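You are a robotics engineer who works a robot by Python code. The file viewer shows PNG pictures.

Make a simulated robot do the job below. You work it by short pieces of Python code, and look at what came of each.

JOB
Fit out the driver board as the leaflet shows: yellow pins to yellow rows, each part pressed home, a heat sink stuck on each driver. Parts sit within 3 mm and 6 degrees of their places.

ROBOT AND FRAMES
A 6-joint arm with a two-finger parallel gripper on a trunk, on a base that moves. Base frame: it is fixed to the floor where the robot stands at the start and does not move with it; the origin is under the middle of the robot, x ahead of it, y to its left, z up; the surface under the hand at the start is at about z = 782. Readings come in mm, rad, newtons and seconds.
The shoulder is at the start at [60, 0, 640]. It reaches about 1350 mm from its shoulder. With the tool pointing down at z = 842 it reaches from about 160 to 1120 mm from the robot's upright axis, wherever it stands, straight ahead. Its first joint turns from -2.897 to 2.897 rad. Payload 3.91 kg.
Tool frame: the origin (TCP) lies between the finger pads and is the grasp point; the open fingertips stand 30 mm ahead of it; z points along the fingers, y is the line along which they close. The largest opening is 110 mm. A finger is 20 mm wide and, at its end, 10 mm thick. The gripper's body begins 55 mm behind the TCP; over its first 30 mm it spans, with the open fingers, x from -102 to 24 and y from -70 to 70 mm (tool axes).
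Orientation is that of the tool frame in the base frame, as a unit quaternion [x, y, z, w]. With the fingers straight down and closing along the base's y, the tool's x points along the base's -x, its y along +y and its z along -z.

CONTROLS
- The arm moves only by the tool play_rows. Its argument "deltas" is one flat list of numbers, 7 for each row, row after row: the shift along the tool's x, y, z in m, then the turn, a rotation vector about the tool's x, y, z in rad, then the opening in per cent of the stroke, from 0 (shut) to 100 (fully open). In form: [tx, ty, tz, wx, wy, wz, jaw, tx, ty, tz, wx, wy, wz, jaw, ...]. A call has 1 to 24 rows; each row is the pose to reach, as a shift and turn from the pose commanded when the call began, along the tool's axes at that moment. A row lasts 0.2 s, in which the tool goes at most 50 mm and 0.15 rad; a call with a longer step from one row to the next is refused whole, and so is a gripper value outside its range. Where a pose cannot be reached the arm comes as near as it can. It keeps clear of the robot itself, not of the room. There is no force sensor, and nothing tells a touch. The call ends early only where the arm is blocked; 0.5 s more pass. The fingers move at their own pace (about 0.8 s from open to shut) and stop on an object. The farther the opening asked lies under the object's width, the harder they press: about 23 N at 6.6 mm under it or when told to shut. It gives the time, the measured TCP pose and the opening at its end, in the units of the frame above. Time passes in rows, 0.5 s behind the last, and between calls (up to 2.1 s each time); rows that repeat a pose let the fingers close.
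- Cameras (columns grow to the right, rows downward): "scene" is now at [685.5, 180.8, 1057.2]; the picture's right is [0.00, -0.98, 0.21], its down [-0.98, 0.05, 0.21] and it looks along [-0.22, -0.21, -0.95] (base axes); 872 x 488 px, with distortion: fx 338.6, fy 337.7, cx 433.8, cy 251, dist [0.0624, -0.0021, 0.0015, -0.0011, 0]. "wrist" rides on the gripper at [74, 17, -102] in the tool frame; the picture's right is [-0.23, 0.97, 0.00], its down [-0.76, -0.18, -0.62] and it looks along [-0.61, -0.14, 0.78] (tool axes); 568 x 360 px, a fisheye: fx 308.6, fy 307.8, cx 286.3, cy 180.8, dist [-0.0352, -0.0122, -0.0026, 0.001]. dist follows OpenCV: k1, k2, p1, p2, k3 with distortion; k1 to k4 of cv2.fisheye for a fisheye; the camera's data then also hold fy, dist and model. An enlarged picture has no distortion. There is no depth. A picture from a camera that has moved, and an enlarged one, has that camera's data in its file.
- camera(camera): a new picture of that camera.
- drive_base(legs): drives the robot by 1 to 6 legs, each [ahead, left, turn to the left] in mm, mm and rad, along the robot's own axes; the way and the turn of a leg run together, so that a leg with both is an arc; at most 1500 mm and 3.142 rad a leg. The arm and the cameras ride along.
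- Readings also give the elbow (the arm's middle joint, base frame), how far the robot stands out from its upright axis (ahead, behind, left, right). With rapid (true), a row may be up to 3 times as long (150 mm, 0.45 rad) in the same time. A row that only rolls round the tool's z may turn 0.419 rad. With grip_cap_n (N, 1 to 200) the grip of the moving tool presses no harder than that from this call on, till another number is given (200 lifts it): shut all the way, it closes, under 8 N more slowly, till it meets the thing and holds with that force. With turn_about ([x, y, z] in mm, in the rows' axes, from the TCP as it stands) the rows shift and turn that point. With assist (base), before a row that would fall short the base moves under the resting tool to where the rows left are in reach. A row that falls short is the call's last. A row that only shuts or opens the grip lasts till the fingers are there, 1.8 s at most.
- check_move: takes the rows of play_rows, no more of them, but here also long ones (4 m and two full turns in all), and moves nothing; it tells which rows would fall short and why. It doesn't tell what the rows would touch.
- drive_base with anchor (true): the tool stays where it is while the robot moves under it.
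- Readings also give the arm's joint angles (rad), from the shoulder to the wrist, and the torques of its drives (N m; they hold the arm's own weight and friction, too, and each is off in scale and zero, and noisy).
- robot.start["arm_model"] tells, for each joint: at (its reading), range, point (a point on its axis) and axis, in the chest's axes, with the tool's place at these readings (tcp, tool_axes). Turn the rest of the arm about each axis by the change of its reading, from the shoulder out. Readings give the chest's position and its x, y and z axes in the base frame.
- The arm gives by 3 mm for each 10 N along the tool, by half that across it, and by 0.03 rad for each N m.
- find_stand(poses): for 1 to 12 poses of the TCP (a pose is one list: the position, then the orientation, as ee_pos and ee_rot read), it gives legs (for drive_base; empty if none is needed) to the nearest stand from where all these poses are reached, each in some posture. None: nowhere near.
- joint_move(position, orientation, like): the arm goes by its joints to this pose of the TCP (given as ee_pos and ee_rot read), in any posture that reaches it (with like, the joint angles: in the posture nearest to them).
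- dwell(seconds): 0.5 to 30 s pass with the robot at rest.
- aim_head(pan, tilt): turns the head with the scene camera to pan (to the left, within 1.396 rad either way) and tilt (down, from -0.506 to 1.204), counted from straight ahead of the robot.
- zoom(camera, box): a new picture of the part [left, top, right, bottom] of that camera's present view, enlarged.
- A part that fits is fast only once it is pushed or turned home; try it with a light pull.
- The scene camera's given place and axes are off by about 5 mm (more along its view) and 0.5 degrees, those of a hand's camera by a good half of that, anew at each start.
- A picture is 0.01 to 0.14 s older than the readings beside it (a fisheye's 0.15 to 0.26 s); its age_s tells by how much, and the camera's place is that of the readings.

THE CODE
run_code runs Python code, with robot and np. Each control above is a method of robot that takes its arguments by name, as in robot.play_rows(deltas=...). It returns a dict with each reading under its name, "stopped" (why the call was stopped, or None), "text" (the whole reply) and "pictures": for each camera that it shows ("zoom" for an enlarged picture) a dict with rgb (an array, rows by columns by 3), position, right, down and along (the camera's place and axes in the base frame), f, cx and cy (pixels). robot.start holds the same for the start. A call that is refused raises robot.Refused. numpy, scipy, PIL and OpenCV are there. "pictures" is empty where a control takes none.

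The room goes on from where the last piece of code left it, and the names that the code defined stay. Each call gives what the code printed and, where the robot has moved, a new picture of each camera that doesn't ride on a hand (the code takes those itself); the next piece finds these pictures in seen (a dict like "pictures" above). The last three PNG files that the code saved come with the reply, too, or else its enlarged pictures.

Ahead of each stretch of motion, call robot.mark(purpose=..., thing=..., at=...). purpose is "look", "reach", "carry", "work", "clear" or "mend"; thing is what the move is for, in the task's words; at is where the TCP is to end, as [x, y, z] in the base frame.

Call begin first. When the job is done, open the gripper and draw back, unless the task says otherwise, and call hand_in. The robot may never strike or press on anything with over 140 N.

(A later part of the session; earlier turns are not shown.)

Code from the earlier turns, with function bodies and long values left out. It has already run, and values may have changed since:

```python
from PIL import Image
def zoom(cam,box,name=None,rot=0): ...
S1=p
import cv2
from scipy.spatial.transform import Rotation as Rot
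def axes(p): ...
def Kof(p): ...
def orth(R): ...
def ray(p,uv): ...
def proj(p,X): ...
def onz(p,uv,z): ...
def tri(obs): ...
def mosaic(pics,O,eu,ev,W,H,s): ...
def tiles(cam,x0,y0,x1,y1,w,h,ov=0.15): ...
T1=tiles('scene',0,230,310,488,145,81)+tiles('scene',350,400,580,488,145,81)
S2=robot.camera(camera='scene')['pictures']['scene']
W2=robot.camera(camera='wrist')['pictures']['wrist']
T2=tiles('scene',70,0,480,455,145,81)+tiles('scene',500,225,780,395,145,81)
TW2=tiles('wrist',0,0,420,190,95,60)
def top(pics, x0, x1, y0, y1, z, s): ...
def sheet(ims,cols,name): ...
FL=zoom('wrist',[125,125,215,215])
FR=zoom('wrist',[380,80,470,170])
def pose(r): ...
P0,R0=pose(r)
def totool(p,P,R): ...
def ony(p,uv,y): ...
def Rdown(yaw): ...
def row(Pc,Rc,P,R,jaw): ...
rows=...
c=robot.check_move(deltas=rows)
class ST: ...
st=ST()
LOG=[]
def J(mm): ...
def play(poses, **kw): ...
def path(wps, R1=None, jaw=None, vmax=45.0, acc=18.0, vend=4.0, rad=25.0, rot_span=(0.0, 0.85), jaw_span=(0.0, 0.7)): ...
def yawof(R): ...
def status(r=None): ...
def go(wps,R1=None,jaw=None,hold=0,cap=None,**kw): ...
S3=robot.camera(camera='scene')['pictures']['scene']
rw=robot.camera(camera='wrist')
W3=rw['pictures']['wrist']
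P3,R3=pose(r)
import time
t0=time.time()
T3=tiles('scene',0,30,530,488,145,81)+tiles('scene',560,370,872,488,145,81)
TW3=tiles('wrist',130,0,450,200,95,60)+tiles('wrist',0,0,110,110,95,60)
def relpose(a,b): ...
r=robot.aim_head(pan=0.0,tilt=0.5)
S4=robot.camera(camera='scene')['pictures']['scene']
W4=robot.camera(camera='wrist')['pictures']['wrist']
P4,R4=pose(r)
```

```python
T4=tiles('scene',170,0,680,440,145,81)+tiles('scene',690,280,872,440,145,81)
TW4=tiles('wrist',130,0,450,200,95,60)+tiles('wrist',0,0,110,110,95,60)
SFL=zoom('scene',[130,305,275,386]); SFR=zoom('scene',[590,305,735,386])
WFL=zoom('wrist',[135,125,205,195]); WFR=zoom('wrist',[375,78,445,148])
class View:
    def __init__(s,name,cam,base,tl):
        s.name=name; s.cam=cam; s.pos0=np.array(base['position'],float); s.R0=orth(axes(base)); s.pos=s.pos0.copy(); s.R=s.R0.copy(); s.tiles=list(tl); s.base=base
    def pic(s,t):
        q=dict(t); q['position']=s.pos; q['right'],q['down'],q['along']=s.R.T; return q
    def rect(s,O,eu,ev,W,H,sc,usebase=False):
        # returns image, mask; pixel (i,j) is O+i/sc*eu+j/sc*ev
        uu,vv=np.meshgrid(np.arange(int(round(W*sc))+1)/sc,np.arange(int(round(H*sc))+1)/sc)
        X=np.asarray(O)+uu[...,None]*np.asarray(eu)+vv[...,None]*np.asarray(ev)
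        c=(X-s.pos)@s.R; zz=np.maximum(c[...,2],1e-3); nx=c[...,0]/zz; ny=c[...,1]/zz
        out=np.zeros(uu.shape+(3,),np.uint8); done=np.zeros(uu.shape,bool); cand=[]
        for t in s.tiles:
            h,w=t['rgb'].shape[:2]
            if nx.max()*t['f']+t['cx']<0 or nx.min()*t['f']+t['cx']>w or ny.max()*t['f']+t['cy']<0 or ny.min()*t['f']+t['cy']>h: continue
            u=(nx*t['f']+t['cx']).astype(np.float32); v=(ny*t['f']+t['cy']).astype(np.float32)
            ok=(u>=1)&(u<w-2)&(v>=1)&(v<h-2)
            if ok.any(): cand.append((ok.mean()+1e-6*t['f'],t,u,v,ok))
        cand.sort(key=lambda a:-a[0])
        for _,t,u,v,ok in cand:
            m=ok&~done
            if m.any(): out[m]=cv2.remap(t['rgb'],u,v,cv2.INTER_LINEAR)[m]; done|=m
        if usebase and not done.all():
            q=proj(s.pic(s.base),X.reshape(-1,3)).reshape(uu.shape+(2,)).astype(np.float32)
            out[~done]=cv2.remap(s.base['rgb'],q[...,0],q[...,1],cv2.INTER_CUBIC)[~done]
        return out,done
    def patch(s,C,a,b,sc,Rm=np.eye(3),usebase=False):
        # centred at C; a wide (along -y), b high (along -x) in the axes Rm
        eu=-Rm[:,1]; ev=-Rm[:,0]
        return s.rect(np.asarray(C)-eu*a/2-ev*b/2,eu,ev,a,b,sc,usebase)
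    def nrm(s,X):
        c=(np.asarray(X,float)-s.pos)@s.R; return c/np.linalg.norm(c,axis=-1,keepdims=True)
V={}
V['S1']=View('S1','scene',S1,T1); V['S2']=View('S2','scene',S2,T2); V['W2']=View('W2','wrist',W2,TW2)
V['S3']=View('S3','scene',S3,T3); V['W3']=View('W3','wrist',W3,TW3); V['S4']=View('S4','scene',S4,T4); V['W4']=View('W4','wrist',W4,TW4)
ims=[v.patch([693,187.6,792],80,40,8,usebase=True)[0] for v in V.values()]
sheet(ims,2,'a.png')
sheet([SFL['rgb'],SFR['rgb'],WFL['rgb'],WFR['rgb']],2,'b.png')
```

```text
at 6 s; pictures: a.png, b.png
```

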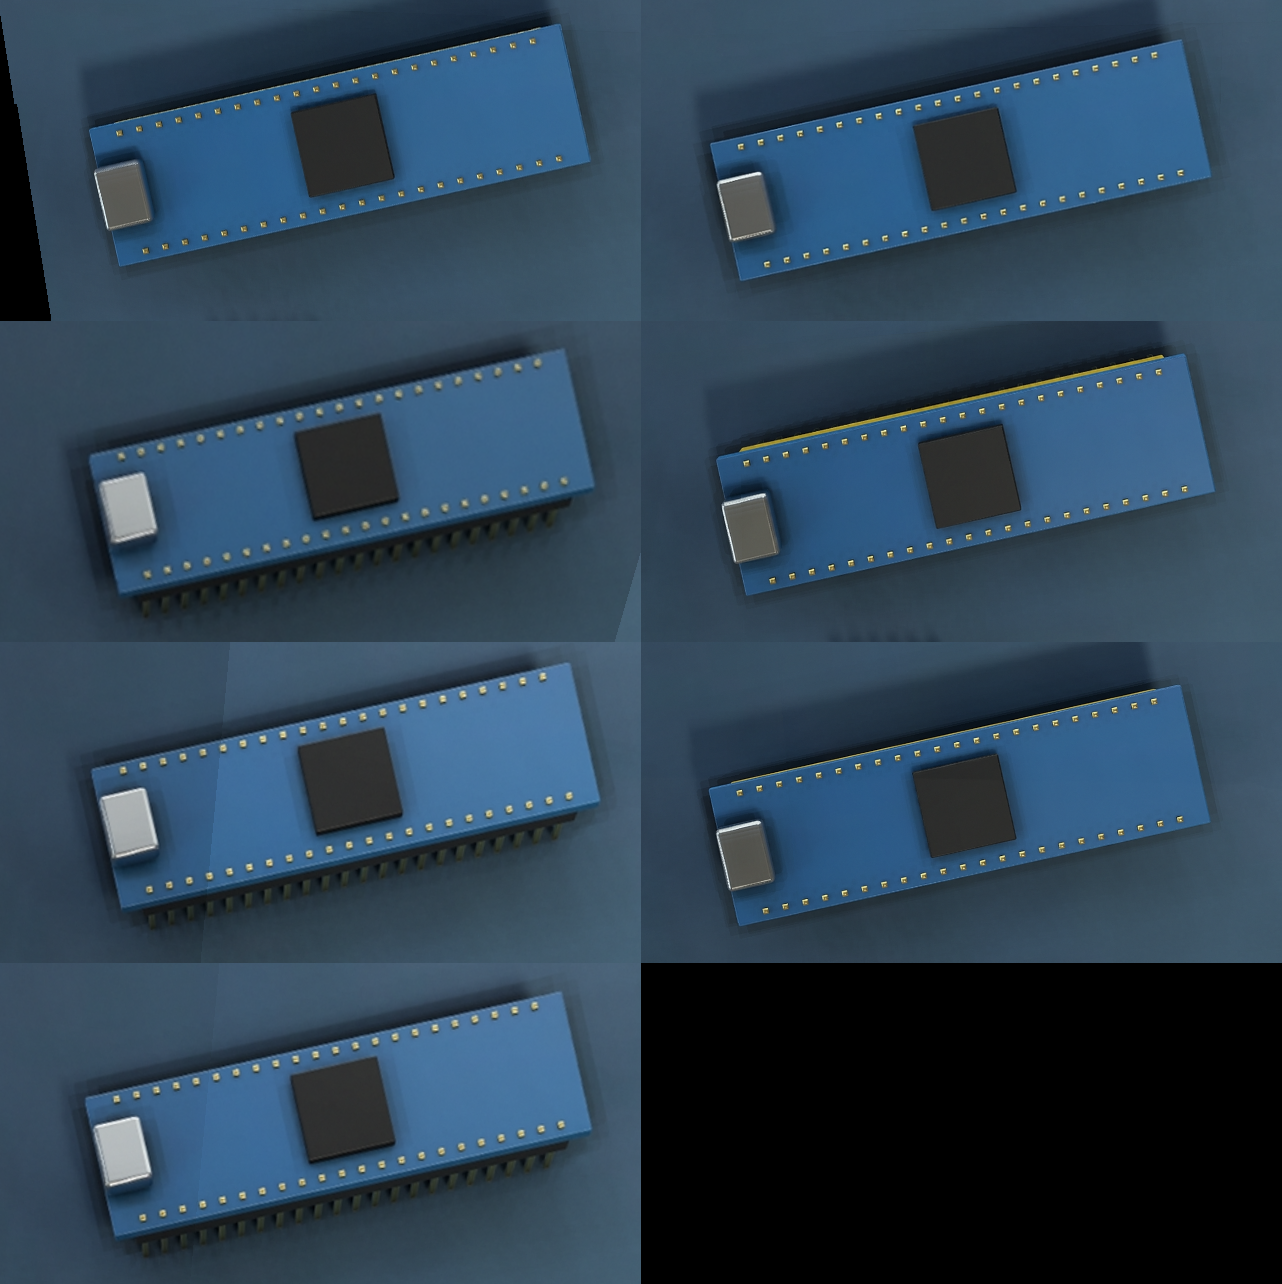

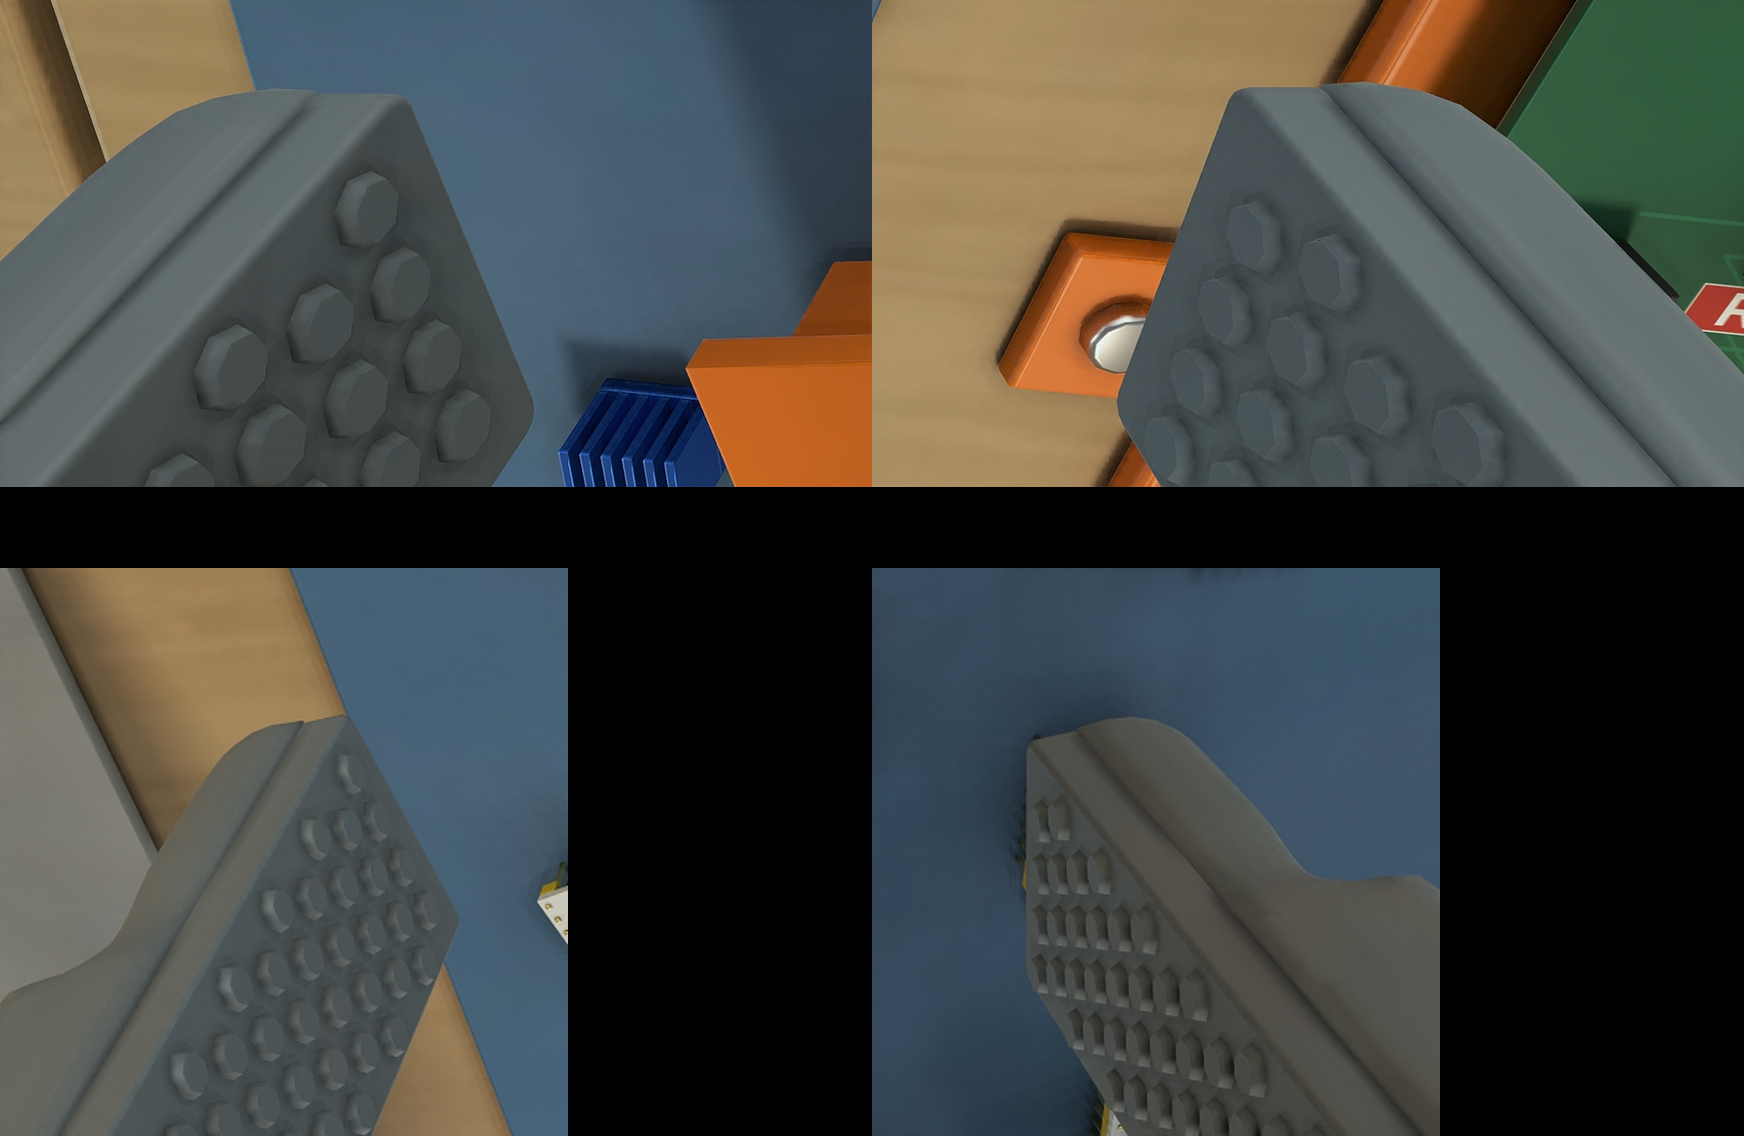

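```python
from scipy.optimize import least_squares
def Rz(a): return Rot.from_euler('z',a).as_matrix()
# part frames: x ahead, y left, origin at the middle of the pin grid, at the pin heads
def grid(kind):
    if kind=='proc': return np.array([[sx*7.62,(i-10.5)*2.54,0] for sx in(1,-1) for i in range(22)])
    if kind=='radio': return np.array([[sx*7.62,(i-4.5)*2.54,0] for sx in(1,-1) for i in range(10)])
    return np.array([[(i-3.5)*2.54,sy*6.35,0] for sy in(1,-1) for i in range(8)])
def m2w(u,v): return [800-v/5,380-u/5]
PCB={'proc':('proc',m2w(962,535),0.21),'radio':('radio',m2w(611,193),-0.16),
 'white1':('drv',m2w(312,257),0.04),'red1':('drv',m2w(1123,263),-0.04),'white2':('drv',m2w(1342,278),0.25),
 'purple1':('drv',m2w(397,530),-0.03),'red2':('drv',m2w(619,602),-0.16),'purple2':('drv',m2w(487,829),-0.01)}
def gold(im,sc):
    f=im.astype(np.float32); g=f[...,1]-f[...,2]+0.25*(f[...,0]-f[...,2])*0
    g=cv2.GaussianBlur(g,(0,0),0.12*sc)
    k=int(1.3*sc)|1
    return cv2.morphologyEx(g,cv2.MORPH_TOPHAT,cv2.getStructuringElement(cv2.MORPH_ELLIPSE,(k,k)))
def findpins(v,kind,C,Rm,search=3.0,sc=12,dbg=None,use=None):
    G=grid(kind); a=2*(abs(G[:,1]).max()+search+2); b=2*(abs(G[:,0]).max()+search+2)
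    a=np.ceil(a);b=np.ceil(b)
    im,ok=v.patch(C,a,b,sc,Rm); g=gold(im,sc); ok=cv2.erode(ok.astype(np.uint8),np.ones((9,9),np.uint8))>0; g[~ok]=0
    uv=np.c_[(a/2-G[:,1])*sc,(b/2-G[:,0])*sc]
    gs=np.sqrt(np.maximum(cv2.GaussianBlur(g,(0,0),0.2*sc),0))
    n=int(search*sc); acc=np.zeros((2*n+1,2*n+1),np.float32)
    for u,w in np.round(uv).astype(int): acc+=gs[w-n:w+n+1,u-n:u+n+1]
    j,i=np.unravel_index(acc.argmax(),acc.shape); sh=np.array([i-n,j-n])
    out={}; rr=int(0.7*sc); yy,xx=np.mgrid[-rr:rr+1,-rr:rr+1]; disk=(xx**2+yy**2)<=rr*rr
    for k,q in enumerate(uv+sh):
        if use is not None and k not in use: continue
        q0=q.copy()
        for it in range(3):
            u,w=np.round(q).astype(int)
            if not ok[w-rr:w+rr+1,u-rr:u+rr+1].all() or min(u,w)<rr: q=None;break
            p=g[w-rr:w+rr+1,u-rr:u+rr+1]*disk; mx=p.max()
            if mx<7: q=None;break
            ww=np.maximum(p-0.35*mx,0); q=np.array([u+(ww*xx).sum()/ww.sum(),w+(ww*yy).sum()/ww.sum()])
        if q is None or np.linalg.norm(q-q0)>0.7*sc: continue
        X=np.asarray(C)+Rm@np.array([b/2-q[1]/sc,a/2-q[0]/sc,0]); out[k]=v.nrm(X)
        if dbg is not None: cv2.circle(im,(int(round(q[0])),int(round(q[1]))),8,(0,255,0),1)
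    if dbg is not None: dbg.append(im)
    return out
OBS={}; dbg=[]
for nm,(kind,xy,yw) in PCB.items():
    for vn,v in V.items():
        d=[] 
        o=findpins(v,kind,np.r_[xy,792.],Rz(yw),search=4.0,dbg=d)
        if len(o)>=0.7*len(grid(kind)): OBS[(nm,vn)]=o
        if kind=='drv': dbg.append(cv2.resize(d[0],None,fx=0.7,fy=0.7))
    print(nm,{vn:len(OBS[(nm,vn)]) for vn in V if (nm,vn) in OBS})
sheet(dbg,7,'a.png')
```

```text
proc {'S1': 44, 'S2': 44, 'W2': 44, 'S3': 44, 'W3': 44, 'S4': 44, 'W4': 44}
radio {'S2': 20, 'W2': 20, 'S3': 20, 'W3': 20, 'W4': 20}
white1 {'S2': 16, 'W2': 16}
red1 {'S1': 16, 'S2': 16, 'W2': 16, 'S3': 16, 'W3': 16, 'W4': 16}
white2 {'S1': 16, 'S2': 16, 'W2': 16, 'S3': 16, 'W3': 16, 'W4': 16}
purple1 {'S2': 16, 'W2': 16, 'S3': 16, 'S4': 16}
red2 {'S2': 16, 'W2': 16, 'S3': 16, 'W3': 16, 'S4': 16, 'W4': 16}
purple2 {'S2': 16, 'W2': 16, 'S3': 16, 'W3': 16, 'S4': 16, 'W4': 16}
at 6 s; pictures: a.png
```

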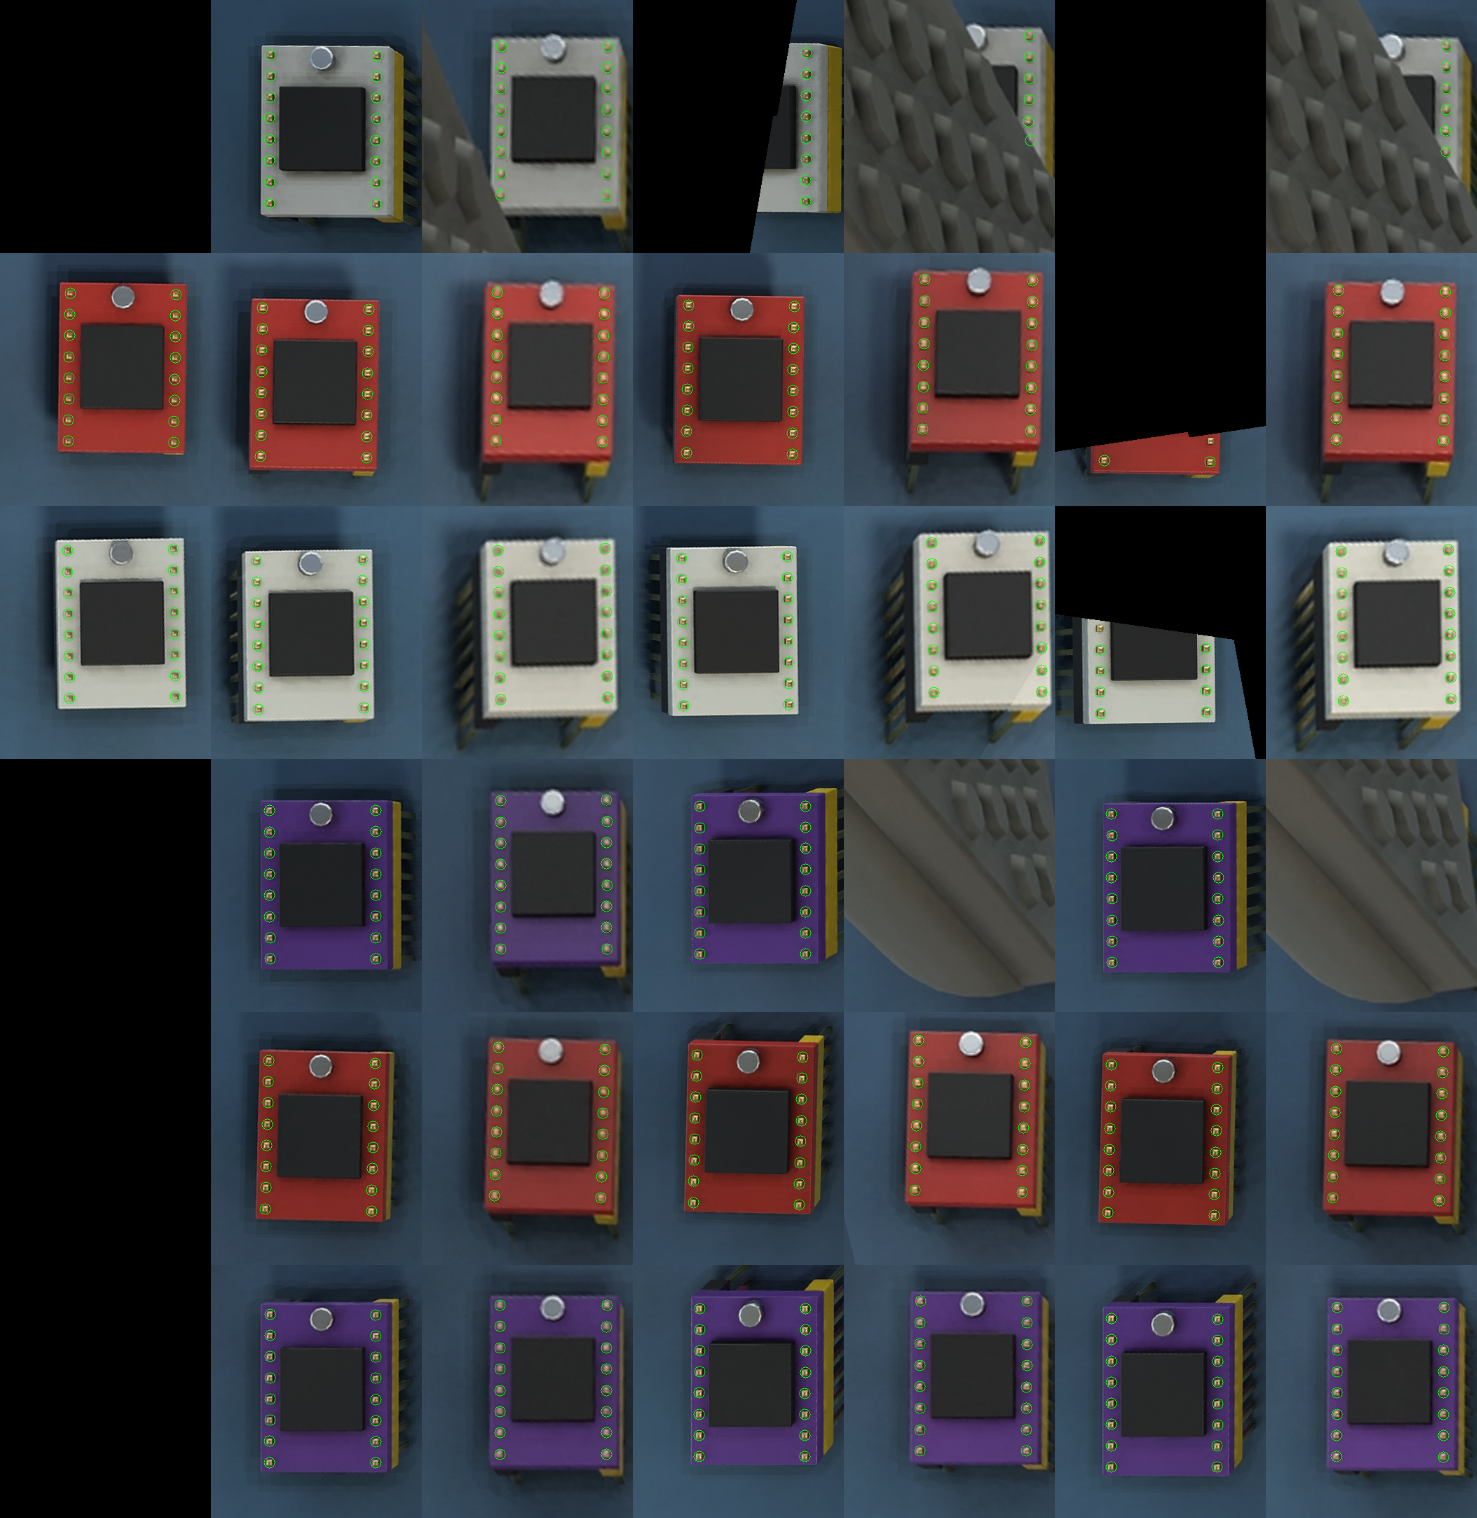

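```python
def feat(im,sc,hp=1.5):
    f=im.astype(np.float32); g=f.mean(2)
    return cv2.GaussianBlur(g,(0,0),0.1*sc)-cv2.GaussianBlur(g,(0,0),hp*sc)
def subpix(r,j,i):
    def d(a,b,c):
        den=a-2*b+c; return 0 if den>=0 else 0.5*(a-c)/den
    dj=d(r[j-1,i],r[j,i],r[j+1,i]) if 0<j<r.shape[0]-1 else 0
    di=d(r[j,i-1],r[j,i],r[j,i+1]) if 0<i<r.shape[1]-1 else 0
    return j+dj,i+di
def match(tmpl,a,b,v,C,Rm,search,sc=8,ff=None):
    ff=ff or feat
    im,ok=v.patch(C,a+2*search,b+2*search,sc,Rm)
    if ok.mean()<0.5: return None
    r=cv2.matchTemplate(ff(im,sc),ff(tmpl,sc),cv2.TM_CCOEFF_NORMED)
    j,i=np.unravel_index(r.argmax(),r.shape); sco=r[j,i]
    if ok[j:j+tmpl.shape[0],i:i+tmpl.shape[1]].mean()<0.98: return None
    j,i=subpix(r,j,i)
    X=np.asarray(C)+Rm@np.array([search-j/sc,search-i/sc,0])
    return X,sco
def bw(u,v_,z): # pixel of boardW.png -> point at height z along W2's ray
    X=np.array([630-v_/6,50-u/6,806.]); o=V['W2'].pos0; return o+(X-o)*(z-o[2])/(806-o[2])
LAB={'red_a':(438,416,22,6),'red_b':(637,419,22,6),'pur_a':(836,422,22,6),'wh_a':(434,649,22,6),'pur_b':(634,652,22,6),'wh_b':(833,656,22,6),
 'proc1':(470,921,16,5),'proc2':(565,922,16,5),'radio':(940,929,24,7),'relay':(1201,718,26,7),'10A':(1194,374,17,7),'15A':(1428,378,17,7),
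 'tr1':(1000,282,14,10),'tr2':(1320,490,16,16),'tr3':(300,720,14,12),'tr4':(280,892,14,8),'tr5':(810,825,12,12),'tr6':(1020,650,18,14),'tr7':(1190,790,14,10),'tr8':(1310,915,14,10),'tr9':(310,585,14,10)}
TM={}; OB2={}
for nm,(u,v_,a,b) in LAB.items():
    C=bw(u,v_,797); TM[nm]=(C,a,b,V['W2'].patch(C,a,b,8)[0]); s_=''
    for vn,v in V.items():
        m=match(TM[nm][3],a,b,v,C,np.eye(3),10)
        if m and m[1]>0.55: OB2[(nm,vn)]=v.nrm(m[0]); s_+=f' {vn}:{m[0][0]-C[0]:.1f},{m[0][1]-C[1]:.1f}({m[1]:.2f})'
    print(nm,s_)
```

```text
red_a  S2:0.6,6.0(0.88) W2:0.0,-0.0(0.98) W3:-0.4,-1.9(0.96) S4:0.9,7.6(0.63) W4:-0.7,-0.2(0.97)
red_b  S2:0.6,6.7(0.86) W2:0.0,-0.0(0.98) W3:-0.5,-2.3(0.97) S4:1.0,8.6(0.60) W4:-0.8,-0.3(0.97)
pur_a  S2:0.5,7.6(0.89) W2:0.0,0.0(0.99) W3:-0.6,-2.6(0.97) W4:-1.0,-0.5(0.97)
wh_a  S2:1.1,6.1(0.81) W2:0.0,0.0(0.99) W3:-0.8,-1.9(0.95) W4:-1.0,-0.2(0.94)
pur_b  S2:1.2,6.9(0.78) W2:-0.1,0.0(0.98) W3:-0.9,-2.2(0.93) W4:-1.1,-0.4(0.94)
wh_b  S2:1.3,7.7(0.81) W2:0.0,0.0(0.99) W3:-0.9,-2.6(0.95) S4:2.0,9.8(0.56) W4:-1.0,-0.6(0.95)
proc1  S2:2.0,6.5(0.92) W2:0.0,0.0(0.99) W3:-1.1,-1.9(0.95) W4:-1.1,-0.2(0.97)
proc2  S2:2.1,6.8(0.93) W2:0.0,-0.0(0.97) W3:-1.1,-2.0(0.97) W4:-1.2,-0.3(0.96)
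radio  S2:2.3,8.5(0.83) W2:0.0,-0.0(0.98)
relay  S2:1.6,9.6(0.88) W2:0.0,0.0(0.98)
10A  S1:2.9,5.9(0.95) S2:0.5,9.2(0.94) W2:0.0,-0.0(0.99) W3:-0.7,-3.4(0.93) W4:-1.0,-0.9(0.94)
15A  S1:2.9,6.9(0.93) S2:0.5,10.0(0.79) W2:0.0,-0.0(0.99) W3:-0.8,-4.0(0.93) W4:-1.1,-1.2(0.93)
tr1  S1:2.5,5.1(0.96) S2:0.1,8.3(0.95) W2:-0.1,0.0(0.97) S3:2.4,0.3(0.70) W3:-0.5,-3.1(0.85) W4:-0.9,-0.8(0.83)
tr2  S2:0.8,10.0(0.91) W2:-0.0,0.0(0.99) S3:3.6,4.3(0.57) W3:-0.9,-3.8(0.92) W4:-1.1,-1.2(0.92)
tr3  S2:1.4,5.7(0.90) W2:-0.0,-0.0(0.97) W3:-0.8,-1.6(0.93) W4:-1.0,-0.1(0.94)
tr4  S2:1.9,5.7(0.98) W2:-0.0,-0.0(1.00) W3:-0.9,-1.5(0.97) S4:2.7,7.3(0.94) W4:-1.0,-0.0(0.97)
tr5  S2:1.9,7.8(0.89) W2:0.0,0.0(0.98) W3:-1.2,-2.5(0.94) W4:-1.3,-0.6(0.94)
tr6  S2:1.3,8.7(0.93) W2:0.0,0.0(1.00) W3:-1.0,-3.0(0.97) W4:-1.2,-0.8(0.97)
tr7  S2:1.9,9.5(0.94) W2:0.0,-0.0(1.00)
tr8  S2:2.3,10.0(0.84) W2:-0.0,-0.0(1.00)
tr9  S2:1.0,5.6(0.97) W2:-0.0,0.0(1.00) W3:-0.6,-1.6(0.96) W4:-0.9,-0.1(0.96)
at 6 s; pictures: none, as the robot has not moved
```

```python
PP={nm:np.r_[xy,792.,yw] for nm,(k,xy,yw) in PCB.items()}
BP={nm:TM[nm][0].copy() for nm in TM}
def BA(robust=True):
    vn=list(V); pn=list(PP); bn=list(BP)
    x0=np.concatenate([np.r_[V[n].pos-V[n].pos0,Rot.from_matrix(V[n].R@V[n].R0.T).as_rotvec()*100] for n in vn]+[PP[n]*[1,1,1,10] for n in pn]+[BP[n] for n in bn])
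    def unpack(x):
        vs={n:(V[n].pos0+x[6*i:6*i+3],Rot.from_rotvec(x[6*i+3:6*i+6]/100).as_matrix()@V[n].R0) for i,n in enumerate(vn)}
        o=6*len(vn); ps={n:x[o+4*i:o+4*i+4]/[1,1,1,10] for i,n in enumerate(pn)}; o+=4*len(pn)
        bs={n:x[o+3*i:o+3*i+3] for i,n in enumerate(bn)}
        return vs,ps,bs
    def res(x,split=False):
        vs,ps,bs=unpack(x); out=[]; keys=[]
        for (nm,v),o in OBS.items():
            k=list(o); X=grid(PCB[nm][0])[k]@Rz(ps[nm][3]).T+ps[nm][:3]; c=(X-vs[v][0])@vs[v][1]; d=np.linalg.norm(c,axis=1)[:,None]
            out.append(((c/d-np.array([o[j] for j in k]))*d).ravel()/0.1); keys.append((nm,v))
        for (nm,v),o in OB2.items():
            c=(bs[nm]-vs[v][0])@vs[v][1]; d=np.linalg.norm(c); out.append((c/d-o)*d/0.06); keys.append((nm,v))
        if split: return dict(zip(keys,out))
        for i,n in enumerate(vn):
            sp,sr=(3,0.6) if V[n].cam=='wrist' else (8,1.5)
            out.append(np.r_[x[6*i:6*i+3]/sp,x[6*i+3:6*i+6]/sr])
        z=np.array([bs[n][2] for n in bn]); out.append((z-z.mean())/0.1)
        z=np.array([ps[n][2] for n in pn if PCB[n][0]=='drv']); out.append((z-z.mean())/0.1)
        return np.concatenate(out)
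    s=least_squares(res,x0,loss='soft_l1',f_scale=1.5)
    vs,ps,bs=unpack(s.x)
    for n in vn: V[n].pos,V[n].R=vs[n]
    PP.update(ps); BP.update(bs)
    rr=res(s.x,True)
    for n in vn:
        e=np.concatenate([rr[k]*(0.1 if k in OBS else 0.06) for k in rr if k[1]==n])
        print(n,'rms',round(float(np.sqrt((e**2).mean()*3)),3),'dpos',V[n].pos-V[n].pos0,'drot mrad',Rot.from_matrix(V[n].R@V[n].R0.T).as_rotvec()*1000)
    return rr
for k in [k for k in OB2 if k[1]=='S3' or (k[0] in('15A','tr2','tr8','relay','tr7') and k[1]=='S2') or (k[1]=='S4' and k[0]!='tr4')]: del OB2[k]
rr=BA()
for it in range(1):
    OB2={}
    for nm,(C,a,b,_) in list(TM.items()):
        C=BP[nm].copy(); t=V['W2'].patch(C,a,b,8)[0]; TM[nm]=(C,a,b,t)
        for vn,v in V.items():
            m=match(t,a,b,v,C,np.eye(3),2.5)
            if m and m[1]>0.78: OB2[(nm,vn)]=v.nrm(m[0])
    rr=BA()
for n in PP: print(n,PP[n])
print(np.array(list(BP.values()))[:,2])
print(sorted([(round(float(np.linalg.norm(rr[k])*0.06),2),k) for k in OB2])[-6:])
```

```text
S1 rms 0.024 dpos [0.587 1.199 2.962] drot mrad [-1.528  1.259 -1.504]
S2 rms 0.032 dpos [ 1.975 -0.564  2.46 ] drot mrad [-2.896  1.231 -0.127]
W2 rms 0.045 dpos [-0.882  0.06   0.464] drot mrad [ 4.921 -2.823 -0.742]
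S3 rms 0.023 dpos [ 1.99  -0.152  2.355] drot mrad [-3.343  1.807  0.071]
W3 rms 0.056 dpos [-0.164  0.239 -1.226] drot mrad [ 6.389 -1.386  0.562]
S4 rms 0.023 dpos [ 2.773 -0.878  1.46 ] drot mrad [-2.471  2.33   0.915]
W4 rms 0.064 dpos [ 0.018 -0.243 -0.554] drot mrad [ 5.059 -2.87   0.188]
S1 rms 0.024 dpos [0.621 1.203 2.915] drot mrad [-1.663  1.572 -1.486]
S2 rms 0.031 dpos [ 1.978 -0.551  2.449] drot mrad [-3.077  1.457 -0.137]
W2 rms 0.045 dpos [-0.855  0.038  0.488] drot mrad [ 4.854 -2.558 -0.693]
S3 rms 0.023 dpos [ 1.889 -0.263  2.309] drot mrad [-2.961  1.576 -0.004]
W3 rms 0.056 dpos [-0.175  0.261 -1.232] drot mrad [ 6.17  -1.197  0.539]
S4 rms 0.024 dpos [ 2.763 -0.859  1.443] drot mrad [-2.77   2.574  0.937]
W4 rms 0.064 dpos [ 0.011 -0.231 -0.557] drot mrad [ 4.874 -2.659  0.175]
proc [694.746 186.337 792.326   0.218]
radio [762.934 256.327 792.421  -0.161]
white1 [750.309 316.282 792.29    0.035]
red1 [749.083 154.068 792.311  -0.054]
white2 [746.123 110.288 792.307   0.263]
purple1 [695.734 299.215 792.321  -0.029]
red2 [681.406 254.889 792.321  -0.184]
purple2 [635.793 281.159 792.4    -0.013]
[795.53  795.541 795.509 795.535 795.534 795.525 795.512 795.516 795.519 795.528 795.491 795.496 795.564 795.546 795.542 795.502 795.518 795.536 795.515 795.518 795.541]
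[(0.04, ('tr2', 'S2')), (0.04, ('tr2', 'W4')), (0.04, ('wh_b', 'W2')), (0.05, ('pur_a', 'W2')), (0.07, ('tr1', 'W4')), (0.07, ('tr9', 'S2'))]
at 6 s; pictures: none, as the robot has not moved
```

```python
vs,vw=V['S4'],V['W4']
cs={(-10,55):((SFL,(407,94)),(WFR,(155,417))),(10,55):((SFL,(538,412)),(WFR,(156,173))),(-10,-55):((SFR,(364,88)),(WFL,(460,354))),(10,-55):((SFR,(241,408)),(WFL,(347,146)))}
FC={}
for k,((ps,us),(pw,uw)) in cs.items():
    X,e=tri([(vs.pic(ps),us),(vw.pic(pw),uw)]); FC[k]=X; print(k,X,np.array(e),'tool',R4.T@(X-P4))
# side views for heights: stereo of the socket tops
ims=[]
for z in (803.,804.,805.):
    a=V['S2'].patch([540,-100,z],215,130,5)[0].astype(float); b=V['W2'].patch([540,-100,z],215,130,5)[0].astype(float)
    ims.append(np.clip(0.55*(a+b),0,255).astype(np.uint8))
sheet(ims,1,'a.png')
```

```text
(-10, 55) [653.203 250.846 903.12 ] [0.327 0.327] tool [-8.36  56.4   28.421]
(10, 55) [633.533 249.107 902.259] [0.111 0.111] tool [11.382 56.828 29.278]
(-10, -55) [665.247 140.393 902.094] [0.004 0.004] tool [ -8.194 -54.713  28.781]
(10, -55) [645.999 138.131 901.794] [0.008 0.008] tool [ 11.186 -54.848  29.074]
at 6 s; pictures: a.png
```

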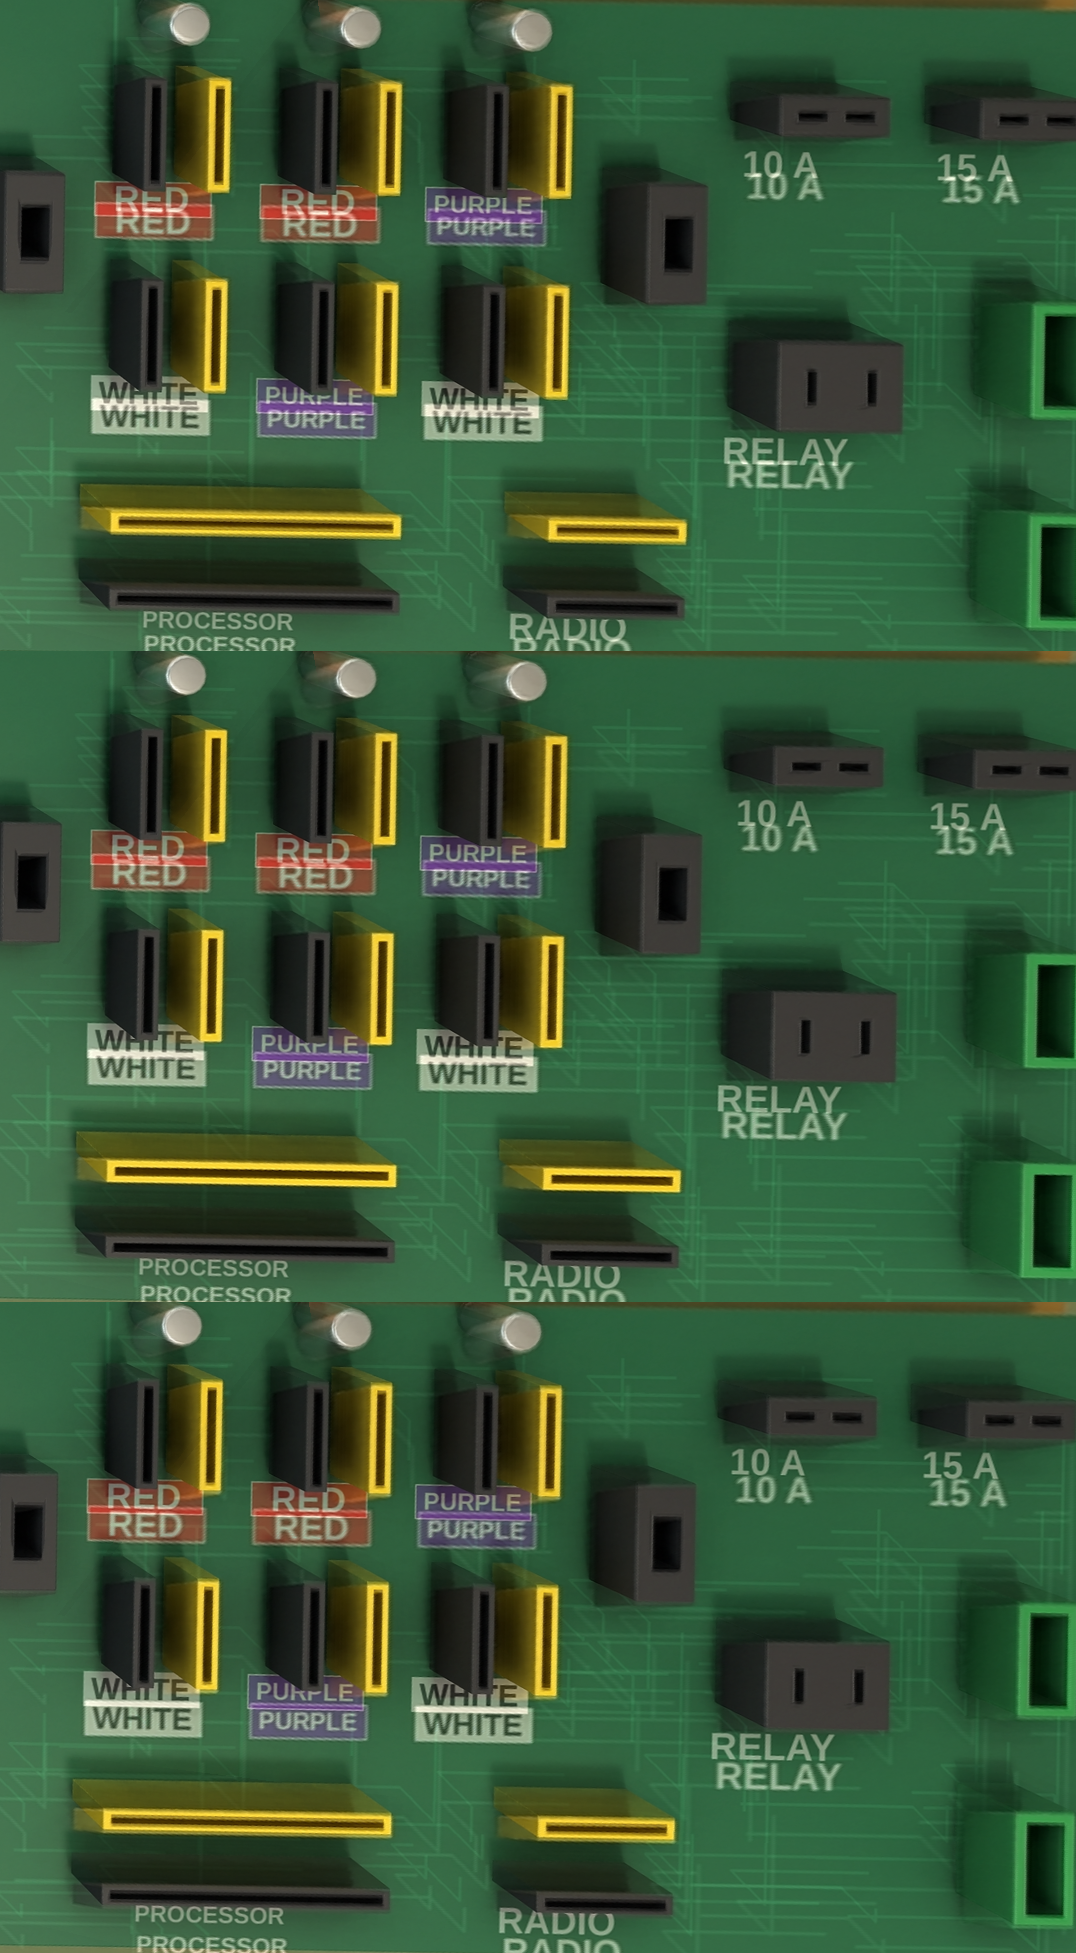

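```python
HP=P4+R4@np.array([1.5,0.9,-1.1]); HR=R4.copy()
RIG={'scene':(HR.T@(vs.pos-HP),HR.T@vs.R),'wrist':(HR.T@(vw.pos-HP),HR.T@vw.R)}
print(RIG)
def edges(v,C,Rm,a,b,w=0.7,sc=16,frac=0.7,sign=0,chan=None):
    # rectangle a (along y) by b (along x) about C: offsets of its four edges [left(+y), right(-y), far(+x), near(-x)]
    A=np.ceil(a+2*w+2);B=np.ceil(b+2*w+2)
    im,ok=v.patch(C,A,B,sc,Rm); g=np.log(im.astype(np.float32).mean(2)+12) if chan is None else chan(im.astype(np.float32))
    cu,cv_=A/2*sc,B/2*sc; out=[]
    for ax,sg in((0,-1),(0,1),(1,-1),(1,1)):
        if ax==0: pr=g[int(cv_-b*frac/2*sc):int(cv_+b*frac/2*sc)+1].mean(0); c0=cu; e=cu+sg*a/2*sc
        else: pr=g[:,int(cu-a*frac/2*sc):int(cu+a*frac/2*sc)+1].mean(1); c0=cv_; e=cv_+sg*b/2*sc
        d=np.gradient(cv2.GaussianBlur(pr[None].astype(np.float32),(0,0),1.0)[0])*sg
        d=np.abs(d) if sign==0 else d*sign
        lo,hi=int(e-w*sc),int(e+w*sc)+1; k=lo+d[lo:hi].argmax()
        den=d[k-1]-2*d[k]+d[k+1]; kk=k+(0.5*(d[k-1]-d[k+1])/den if den<0 else 0)
        out.append((c0-kk)/sc)
    return np.array(out),im
def pn(u,v_): return np.array([605-(v_-651)/5,7.5-u/5,804.])
SL={}
for n,(uy,ub) in {'d00':((215,785),(152,784)),'d01':((385,789),(322,787)),'d02':((555,792),(492,790)),'d10':((211,986),(148,985)),'d11':((381,989),(318,988)),'d12':((552,991),(488,990))}.items():
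    SL[n+'y']=(pn(*uy),1.8,19.5); SL[n+'b']=(pn(*ub),1.8,19.5)
SL.update({'procy':(pn(251,1174),55,1.8),'procb':(pn(250,1250),55,1.8),'rady':(pn(612,1180),24.6,1.8),'radb':(pn(610,1256),24.6,1.8),
 'f10l':(pn(806,767),5.6,1.8),'f10r':(pn(853,767),5.6,1.8),'f15l':(pn(1006,770),5.6,1.8),'f15r':(pn(1054,771),5.6,1.8),
 'rell':(pn(805,1037),1.8,6.8),'relr':(pn(865,1038),1.8,6.8),'t0':(pn(1055,1010),7.5,18.5),'t1':(pn(1050,1221),7.5,18.5),'fanl':(pn(32,882),5.5,10.6),'fanr':(pn(673,894),5.5,10.6)})
Rb=Rz(-0.0165); SM={}; ims=[]
for n,(C,a,b) in SL.items():
    s_='';cc=[]
    for vn in('S2','W2'):
        e,im=edges(V[vn],C,Rb,a,b,sign=1); c=C+Rb@np.array([(e[2]+e[3])/2,(e[0]+e[1])/2,0]); cc.append(c)
        s_+=f' {vn} {c[0]:.2f},{c[1]:.2f} size {e[0]-e[1]:.2f}x{e[2]-e[3]:.2f}'
    SM[n]=np.mean(cc,0); print(n,s_)
for vn in ('S2','W2'):
    ims+=[V[vn].patch(SM[n]+[0,dy,0],30,30,14,Rb)[0] for n,dy in(('f10l',-4.7),('rell',-6),('t0',0),('fanl',0))]
sheet(ims,4,'a.png')
```

```text
{'scene': (array([-65.797,  -2.199, -37.731]), array([[-0.   ,  0.878,  0.479],
       [-1.   ,  0.001, -0.002],
       [-0.002, -0.479,  0.878]])), 'wrist': (array([  72.711,   16.945, -101.163]), array([[-0.228, -0.757, -0.612],
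       [ 0.974, -0.181, -0.139],
       [-0.005, -0.628,  0.778]]))}
d00y  S2 578.09,-35.50 size 1.66x19.01 W2 578.12,-35.49 size 1.56x18.88
d00b  S2 578.31,-22.80 size 1.66x19.04 W2 578.35,-22.82 size 1.50x18.82
d01y  S2 577.54,-69.52 size 1.67x18.99 W2 577.49,-69.51 size 1.55x18.88
d01b  S2 577.71,-56.85 size 1.66x18.99 W2 577.74,-56.85 size 1.49x18.83
d02y  S2 576.94,-103.58 size 1.66x19.00 W2 576.97,-103.59 size 1.53x18.91
d02b  S2 577.17,-90.89 size 1.67x19.04 W2 577.11,-90.89 size 1.47x18.78
d10y  S2 538.10,-34.81 size 1.68x19.00 W2 538.14,-34.79 size 1.57x18.93
d10b  S2 538.33,-22.12 size 1.68x19.00 W2 538.37,-22.11 size 1.53x18.95
d11y  S2 537.48,-68.86 size 1.68x19.00 W2 537.51,-68.85 size 1.55x18.94
d11b  S2 537.71,-56.18 size 1.65x19.05 W2 537.73,-56.17 size 1.52x18.96
d12y  S2 536.87,-102.88 size 1.65x19.06 W2 536.81,-102.81 size 1.51x18.91
d12b  S2 537.07,-90.20 size 1.66x19.01 W2 537.04,-90.17 size 1.42x18.86
procy  S2 500.48,-42.85 size 54.71x1.67 W2 500.49,-42.79 size 54.45x1.64
procb  S2 485.27,-42.60 size 54.65x1.67 W2 485.28,-42.57 size 54.51x1.65
rady  S2 499.23,-114.90 size 24.13x1.69 W2 499.26,-114.87 size 23.86x1.51
radb  S2 484.01,-114.64 size 24.08x1.66 W2 484.01,-114.68 size 23.89x1.62
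f10l  S2 582.02,-153.73 size 5.64x1.50 W2 582.04,-153.73 size 5.47x1.23
f10r  S2 581.86,-163.16 size 5.66x1.49 W2 581.81,-163.19 size 5.35x1.15
f15l  S2 581.30,-193.82 size 5.65x1.46 W2 581.27,-193.83 size 5.28x1.16
f15r  S2 581.13,-203.24 size 5.67x1.49 W2 581.09,-203.20 size 5.51x1.14
rell  S2 527.93,-153.46 size 1.64x6.51 W2 527.95,-153.54 size 1.38x6.34
relr  S2 527.72,-165.48 size 1.66x6.49 W2 527.79,-165.55 size 1.38x6.37
t0  S2 533.03,-203.65 size 7.45x18.51 W2 533.03,-203.68 size 7.23x18.19
t1  S2 491.02,-202.97 size 7.44x18.44 W2 491.07,-202.96 size 7.24x18.34
fanl  S2 558.74,1.25 size 5.51x10.50 W2 558.81,1.18 size 5.38x10.47
fanr  S2 556.52,-126.93 size 5.49x10.49 W2 556.38,-127.04 size 5.22x10.11
at 6 s; pictures: a.png
```

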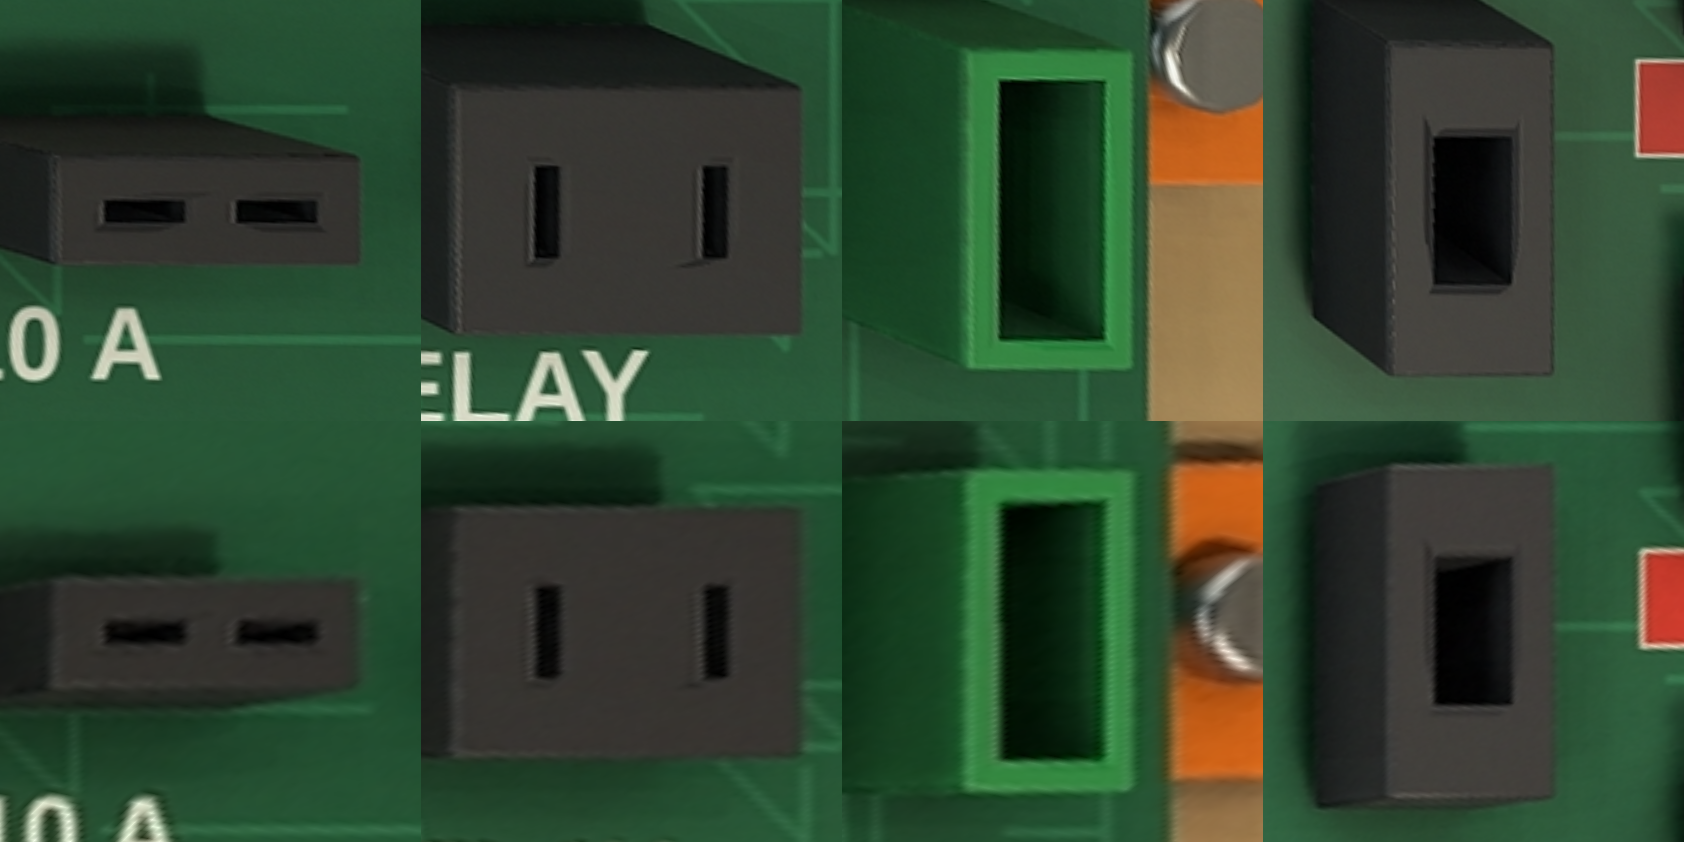

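```python
PSI=-0.0174; Rb=Rz(PSI)
SK={'proc':(SM['procy']+SM['procb'])/2,'radio':(SM['rady']+SM['radb'])/2,'f10':(SM['f10l']+SM['f10r'])/2,'f15':(SM['f15l']+SM['f15r'])/2,'relay':(SM['rell']+SM['relr'])/2,'t0':SM['t0'],'t1':SM['t1'],'fan':(SM['fanl']+SM['fanr'])/2}
for n in('d00','d01','d02','d10','d11','d12'): SK[n]=(SM[n+'y']+SM[n+'b'])/2
BASE={'scene':S4,'wrist':W4}
st.HP,st.HR=HP.copy(),HR.copy(); st.off=st.HP-st.Pc; st.roff=st.HR@st.Rc.T
HL=[(st.Pc.copy(),st.Rc.copy(),st.HP.copy(),st.HR.copy(),P4,R4)]
def setpose(vv,HP,HR):
    for c,v in vv.items(): v.pos=HP+HR@RIG[c][0]; v.R=HR@RIG[c][1]
def guess(): return st.Pc+st.off, st.roff@st.Rc
def snap(groups,HP=None,HR=None,cams=('scene','wrist'),vv=None,margin=3.):
    # enlarged pictures that cover the given groups of points (base frame)
    if HP is None: HP,HR=guess()
    new=vv is None
    if new: vv={c:View(c,c,BASE[c],[]) for c in cams}
    setpose(vv,HP,HR)
    for c in cams:
        v=vv[c]; W,H=(872,488) if c=='scene' else (568,360); w0,h0=(145,81) if c=='scene' else (80,80)
        for g in groups:
            g=np.array(g,float).reshape(-1,3)
            g=np.concatenate([g+[a,b,0] for a in(-margin,margin) for b in(-margin,margin)])
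            q=proj(v.pic(BASE[c]),g); lo=np.clip(q.min(0),0,[W,H]); hi=np.clip(q.max(0),0,[W,H])
            if (hi-lo).min()<6: continue
            dist=np.linalg.norm(g.mean(0)-v.pos)
            k=max((hi[0]-lo[0])/w0,(hi[1]-lo[1])/h0,1); kmax=max(1,(2030 if c=='scene' else 1900)/dist/9)
            k=min(k,kmax); w,h=int(w0*k),int(h0*k); cx,cy=(lo+hi)/2
            x0=min(lo[0],cx-w/2); x1=max(hi[0],cx+w/2); y0=min(lo[1],cy-h/2); y1=max(hi[1],cy+h/2)
            v.tiles+=tiles(c,x0,y0,x1-2,y1-2,w,h,ov=0.08)
    return vv
def rayres(X,pos,R,o):
    c=(X-pos)@R; d=np.linalg.norm(c,axis=-1,keepdims=True); return (c/d-o)*d
def solve_hand(obs,HP,HR,srot=0.01,spos=5.):
    # obs: list of (camera, point, unit ray in the camera)
    D={c:(np.array([o[1] for o in obs if o[0]==c]),np.array([o[2] for o in obs if o[0]==c])) for c in RIG if any(o[0]==c for o in obs)}
    def un(x): return HP+x[:3],Rot.from_rotvec(x[3:]/100).as_matrix()@HR
    def res(x):
        P,R=un(x); return np.concatenate([rayres(X,P+R@RIG[c][0],R@RIG[c][1],o).ravel()/0.07 for c,(X,o) in D.items()]+[x[:3]/spos,x[3:]/100/srot])
    s=least_squares(res,np.zeros(6),loss='soft_l1'); P,R=un(s.x)
    e={c:np.linalg.norm(rayres(X,P+R@RIG[c][0],R@RIG[c][1],o),axis=1) for c,(X,o) in D.items()}
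    return P,R,e
def sethand(P,R,quiet=False):
    st.HP,st.HR=P,R; st.off=P-st.Pc; st.roff=R@st.Rc.T; Pr,Rr=pose(st.r); HL.append((st.Pc.copy(),st.Rc.copy(),P.copy(),R.copy(),Pr,Rr))
    if not quiet: print('hand',P,'off cmd',st.off,'off reading',P-Pr,'rot off cmd mrad',Rot.from_matrix(st.roff).as_rotvec()*1000,'off reading',Rot.from_matrix(R@Rr.T).as_rotvec()*1000)
def pinpts(nm): return grid(PCB[nm][0])@Rz(PP[nm][3]).T+PP[nm][:3]
def loc_pins(names):
    P,R=guess(); vv=snap([pinpts(n) for n in names])
    for it in range(2):
        obs=[]
        for n in names:
            for c,v in vv.items():
                o=findpins(v,PCB[n][0],PP[n][:3],Rz(PP[n][3]),search=(3. if it==0 else 1.))
                X=pinpts(n)
                if len(o)>=0.45*len(X): obs+=[(c,X[k],o[k]) for k in o]
        P,R,e=solve_hand(obs,P,R); setpose(vv,P,R)
    print({c:(len(e[c]),round(float(np.median(e[c])),3),round(float(e[c].max()),2)) for c in e}); sethand(P,R)
    return vv
def cmd_for(P,R): return np.array(P,float)-st.off, st.roff.T@R
def wristpic(name='w.png'):
    p=robot.camera(camera='wrist')['pictures']['wrist']; Image.fromarray(p['rgb']).save(name); return p
G=np.r_[PP['proc'][:2],792.0-4.0+30]
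Pc,Rc=cmd_for(G+[0,0,16],Rdown(PP['proc'][3]))
robot.mark(purpose='reach',thing='processor',at=list(G))
go([Pc+[0,0,25],Pc],Rdown(PP['proc'][3]),J(75))
vv=loc_pins(['proc'])
sheet([v.patch(PP['proc'][:3],90,40,10,Rz(PP['proc'][3]))[0] for v in vv.values()],1,'a.png')
```

```text
t 7.9 P [694.6 186.9 833.9] cmd-err [-0.636  1.986  2.205] rot-err(mrad,base) [ 4.412 -3.543 -3.157] yaw 0.2145 gap 75.0
{'scene': (40, 0.502, 1.11), 'wrist': (44, 0.184, 0.44)}
hand [693.937 186.858 836.258] off cmd [-1.298  1.944  4.563] off reading [-0.663 -0.042  2.358] rot off cmd mrad [  8.256 -25.794  -2.021] off reading [  3.807 -22.26    1.093]
at 8 s; pictures: scene, a.png
```

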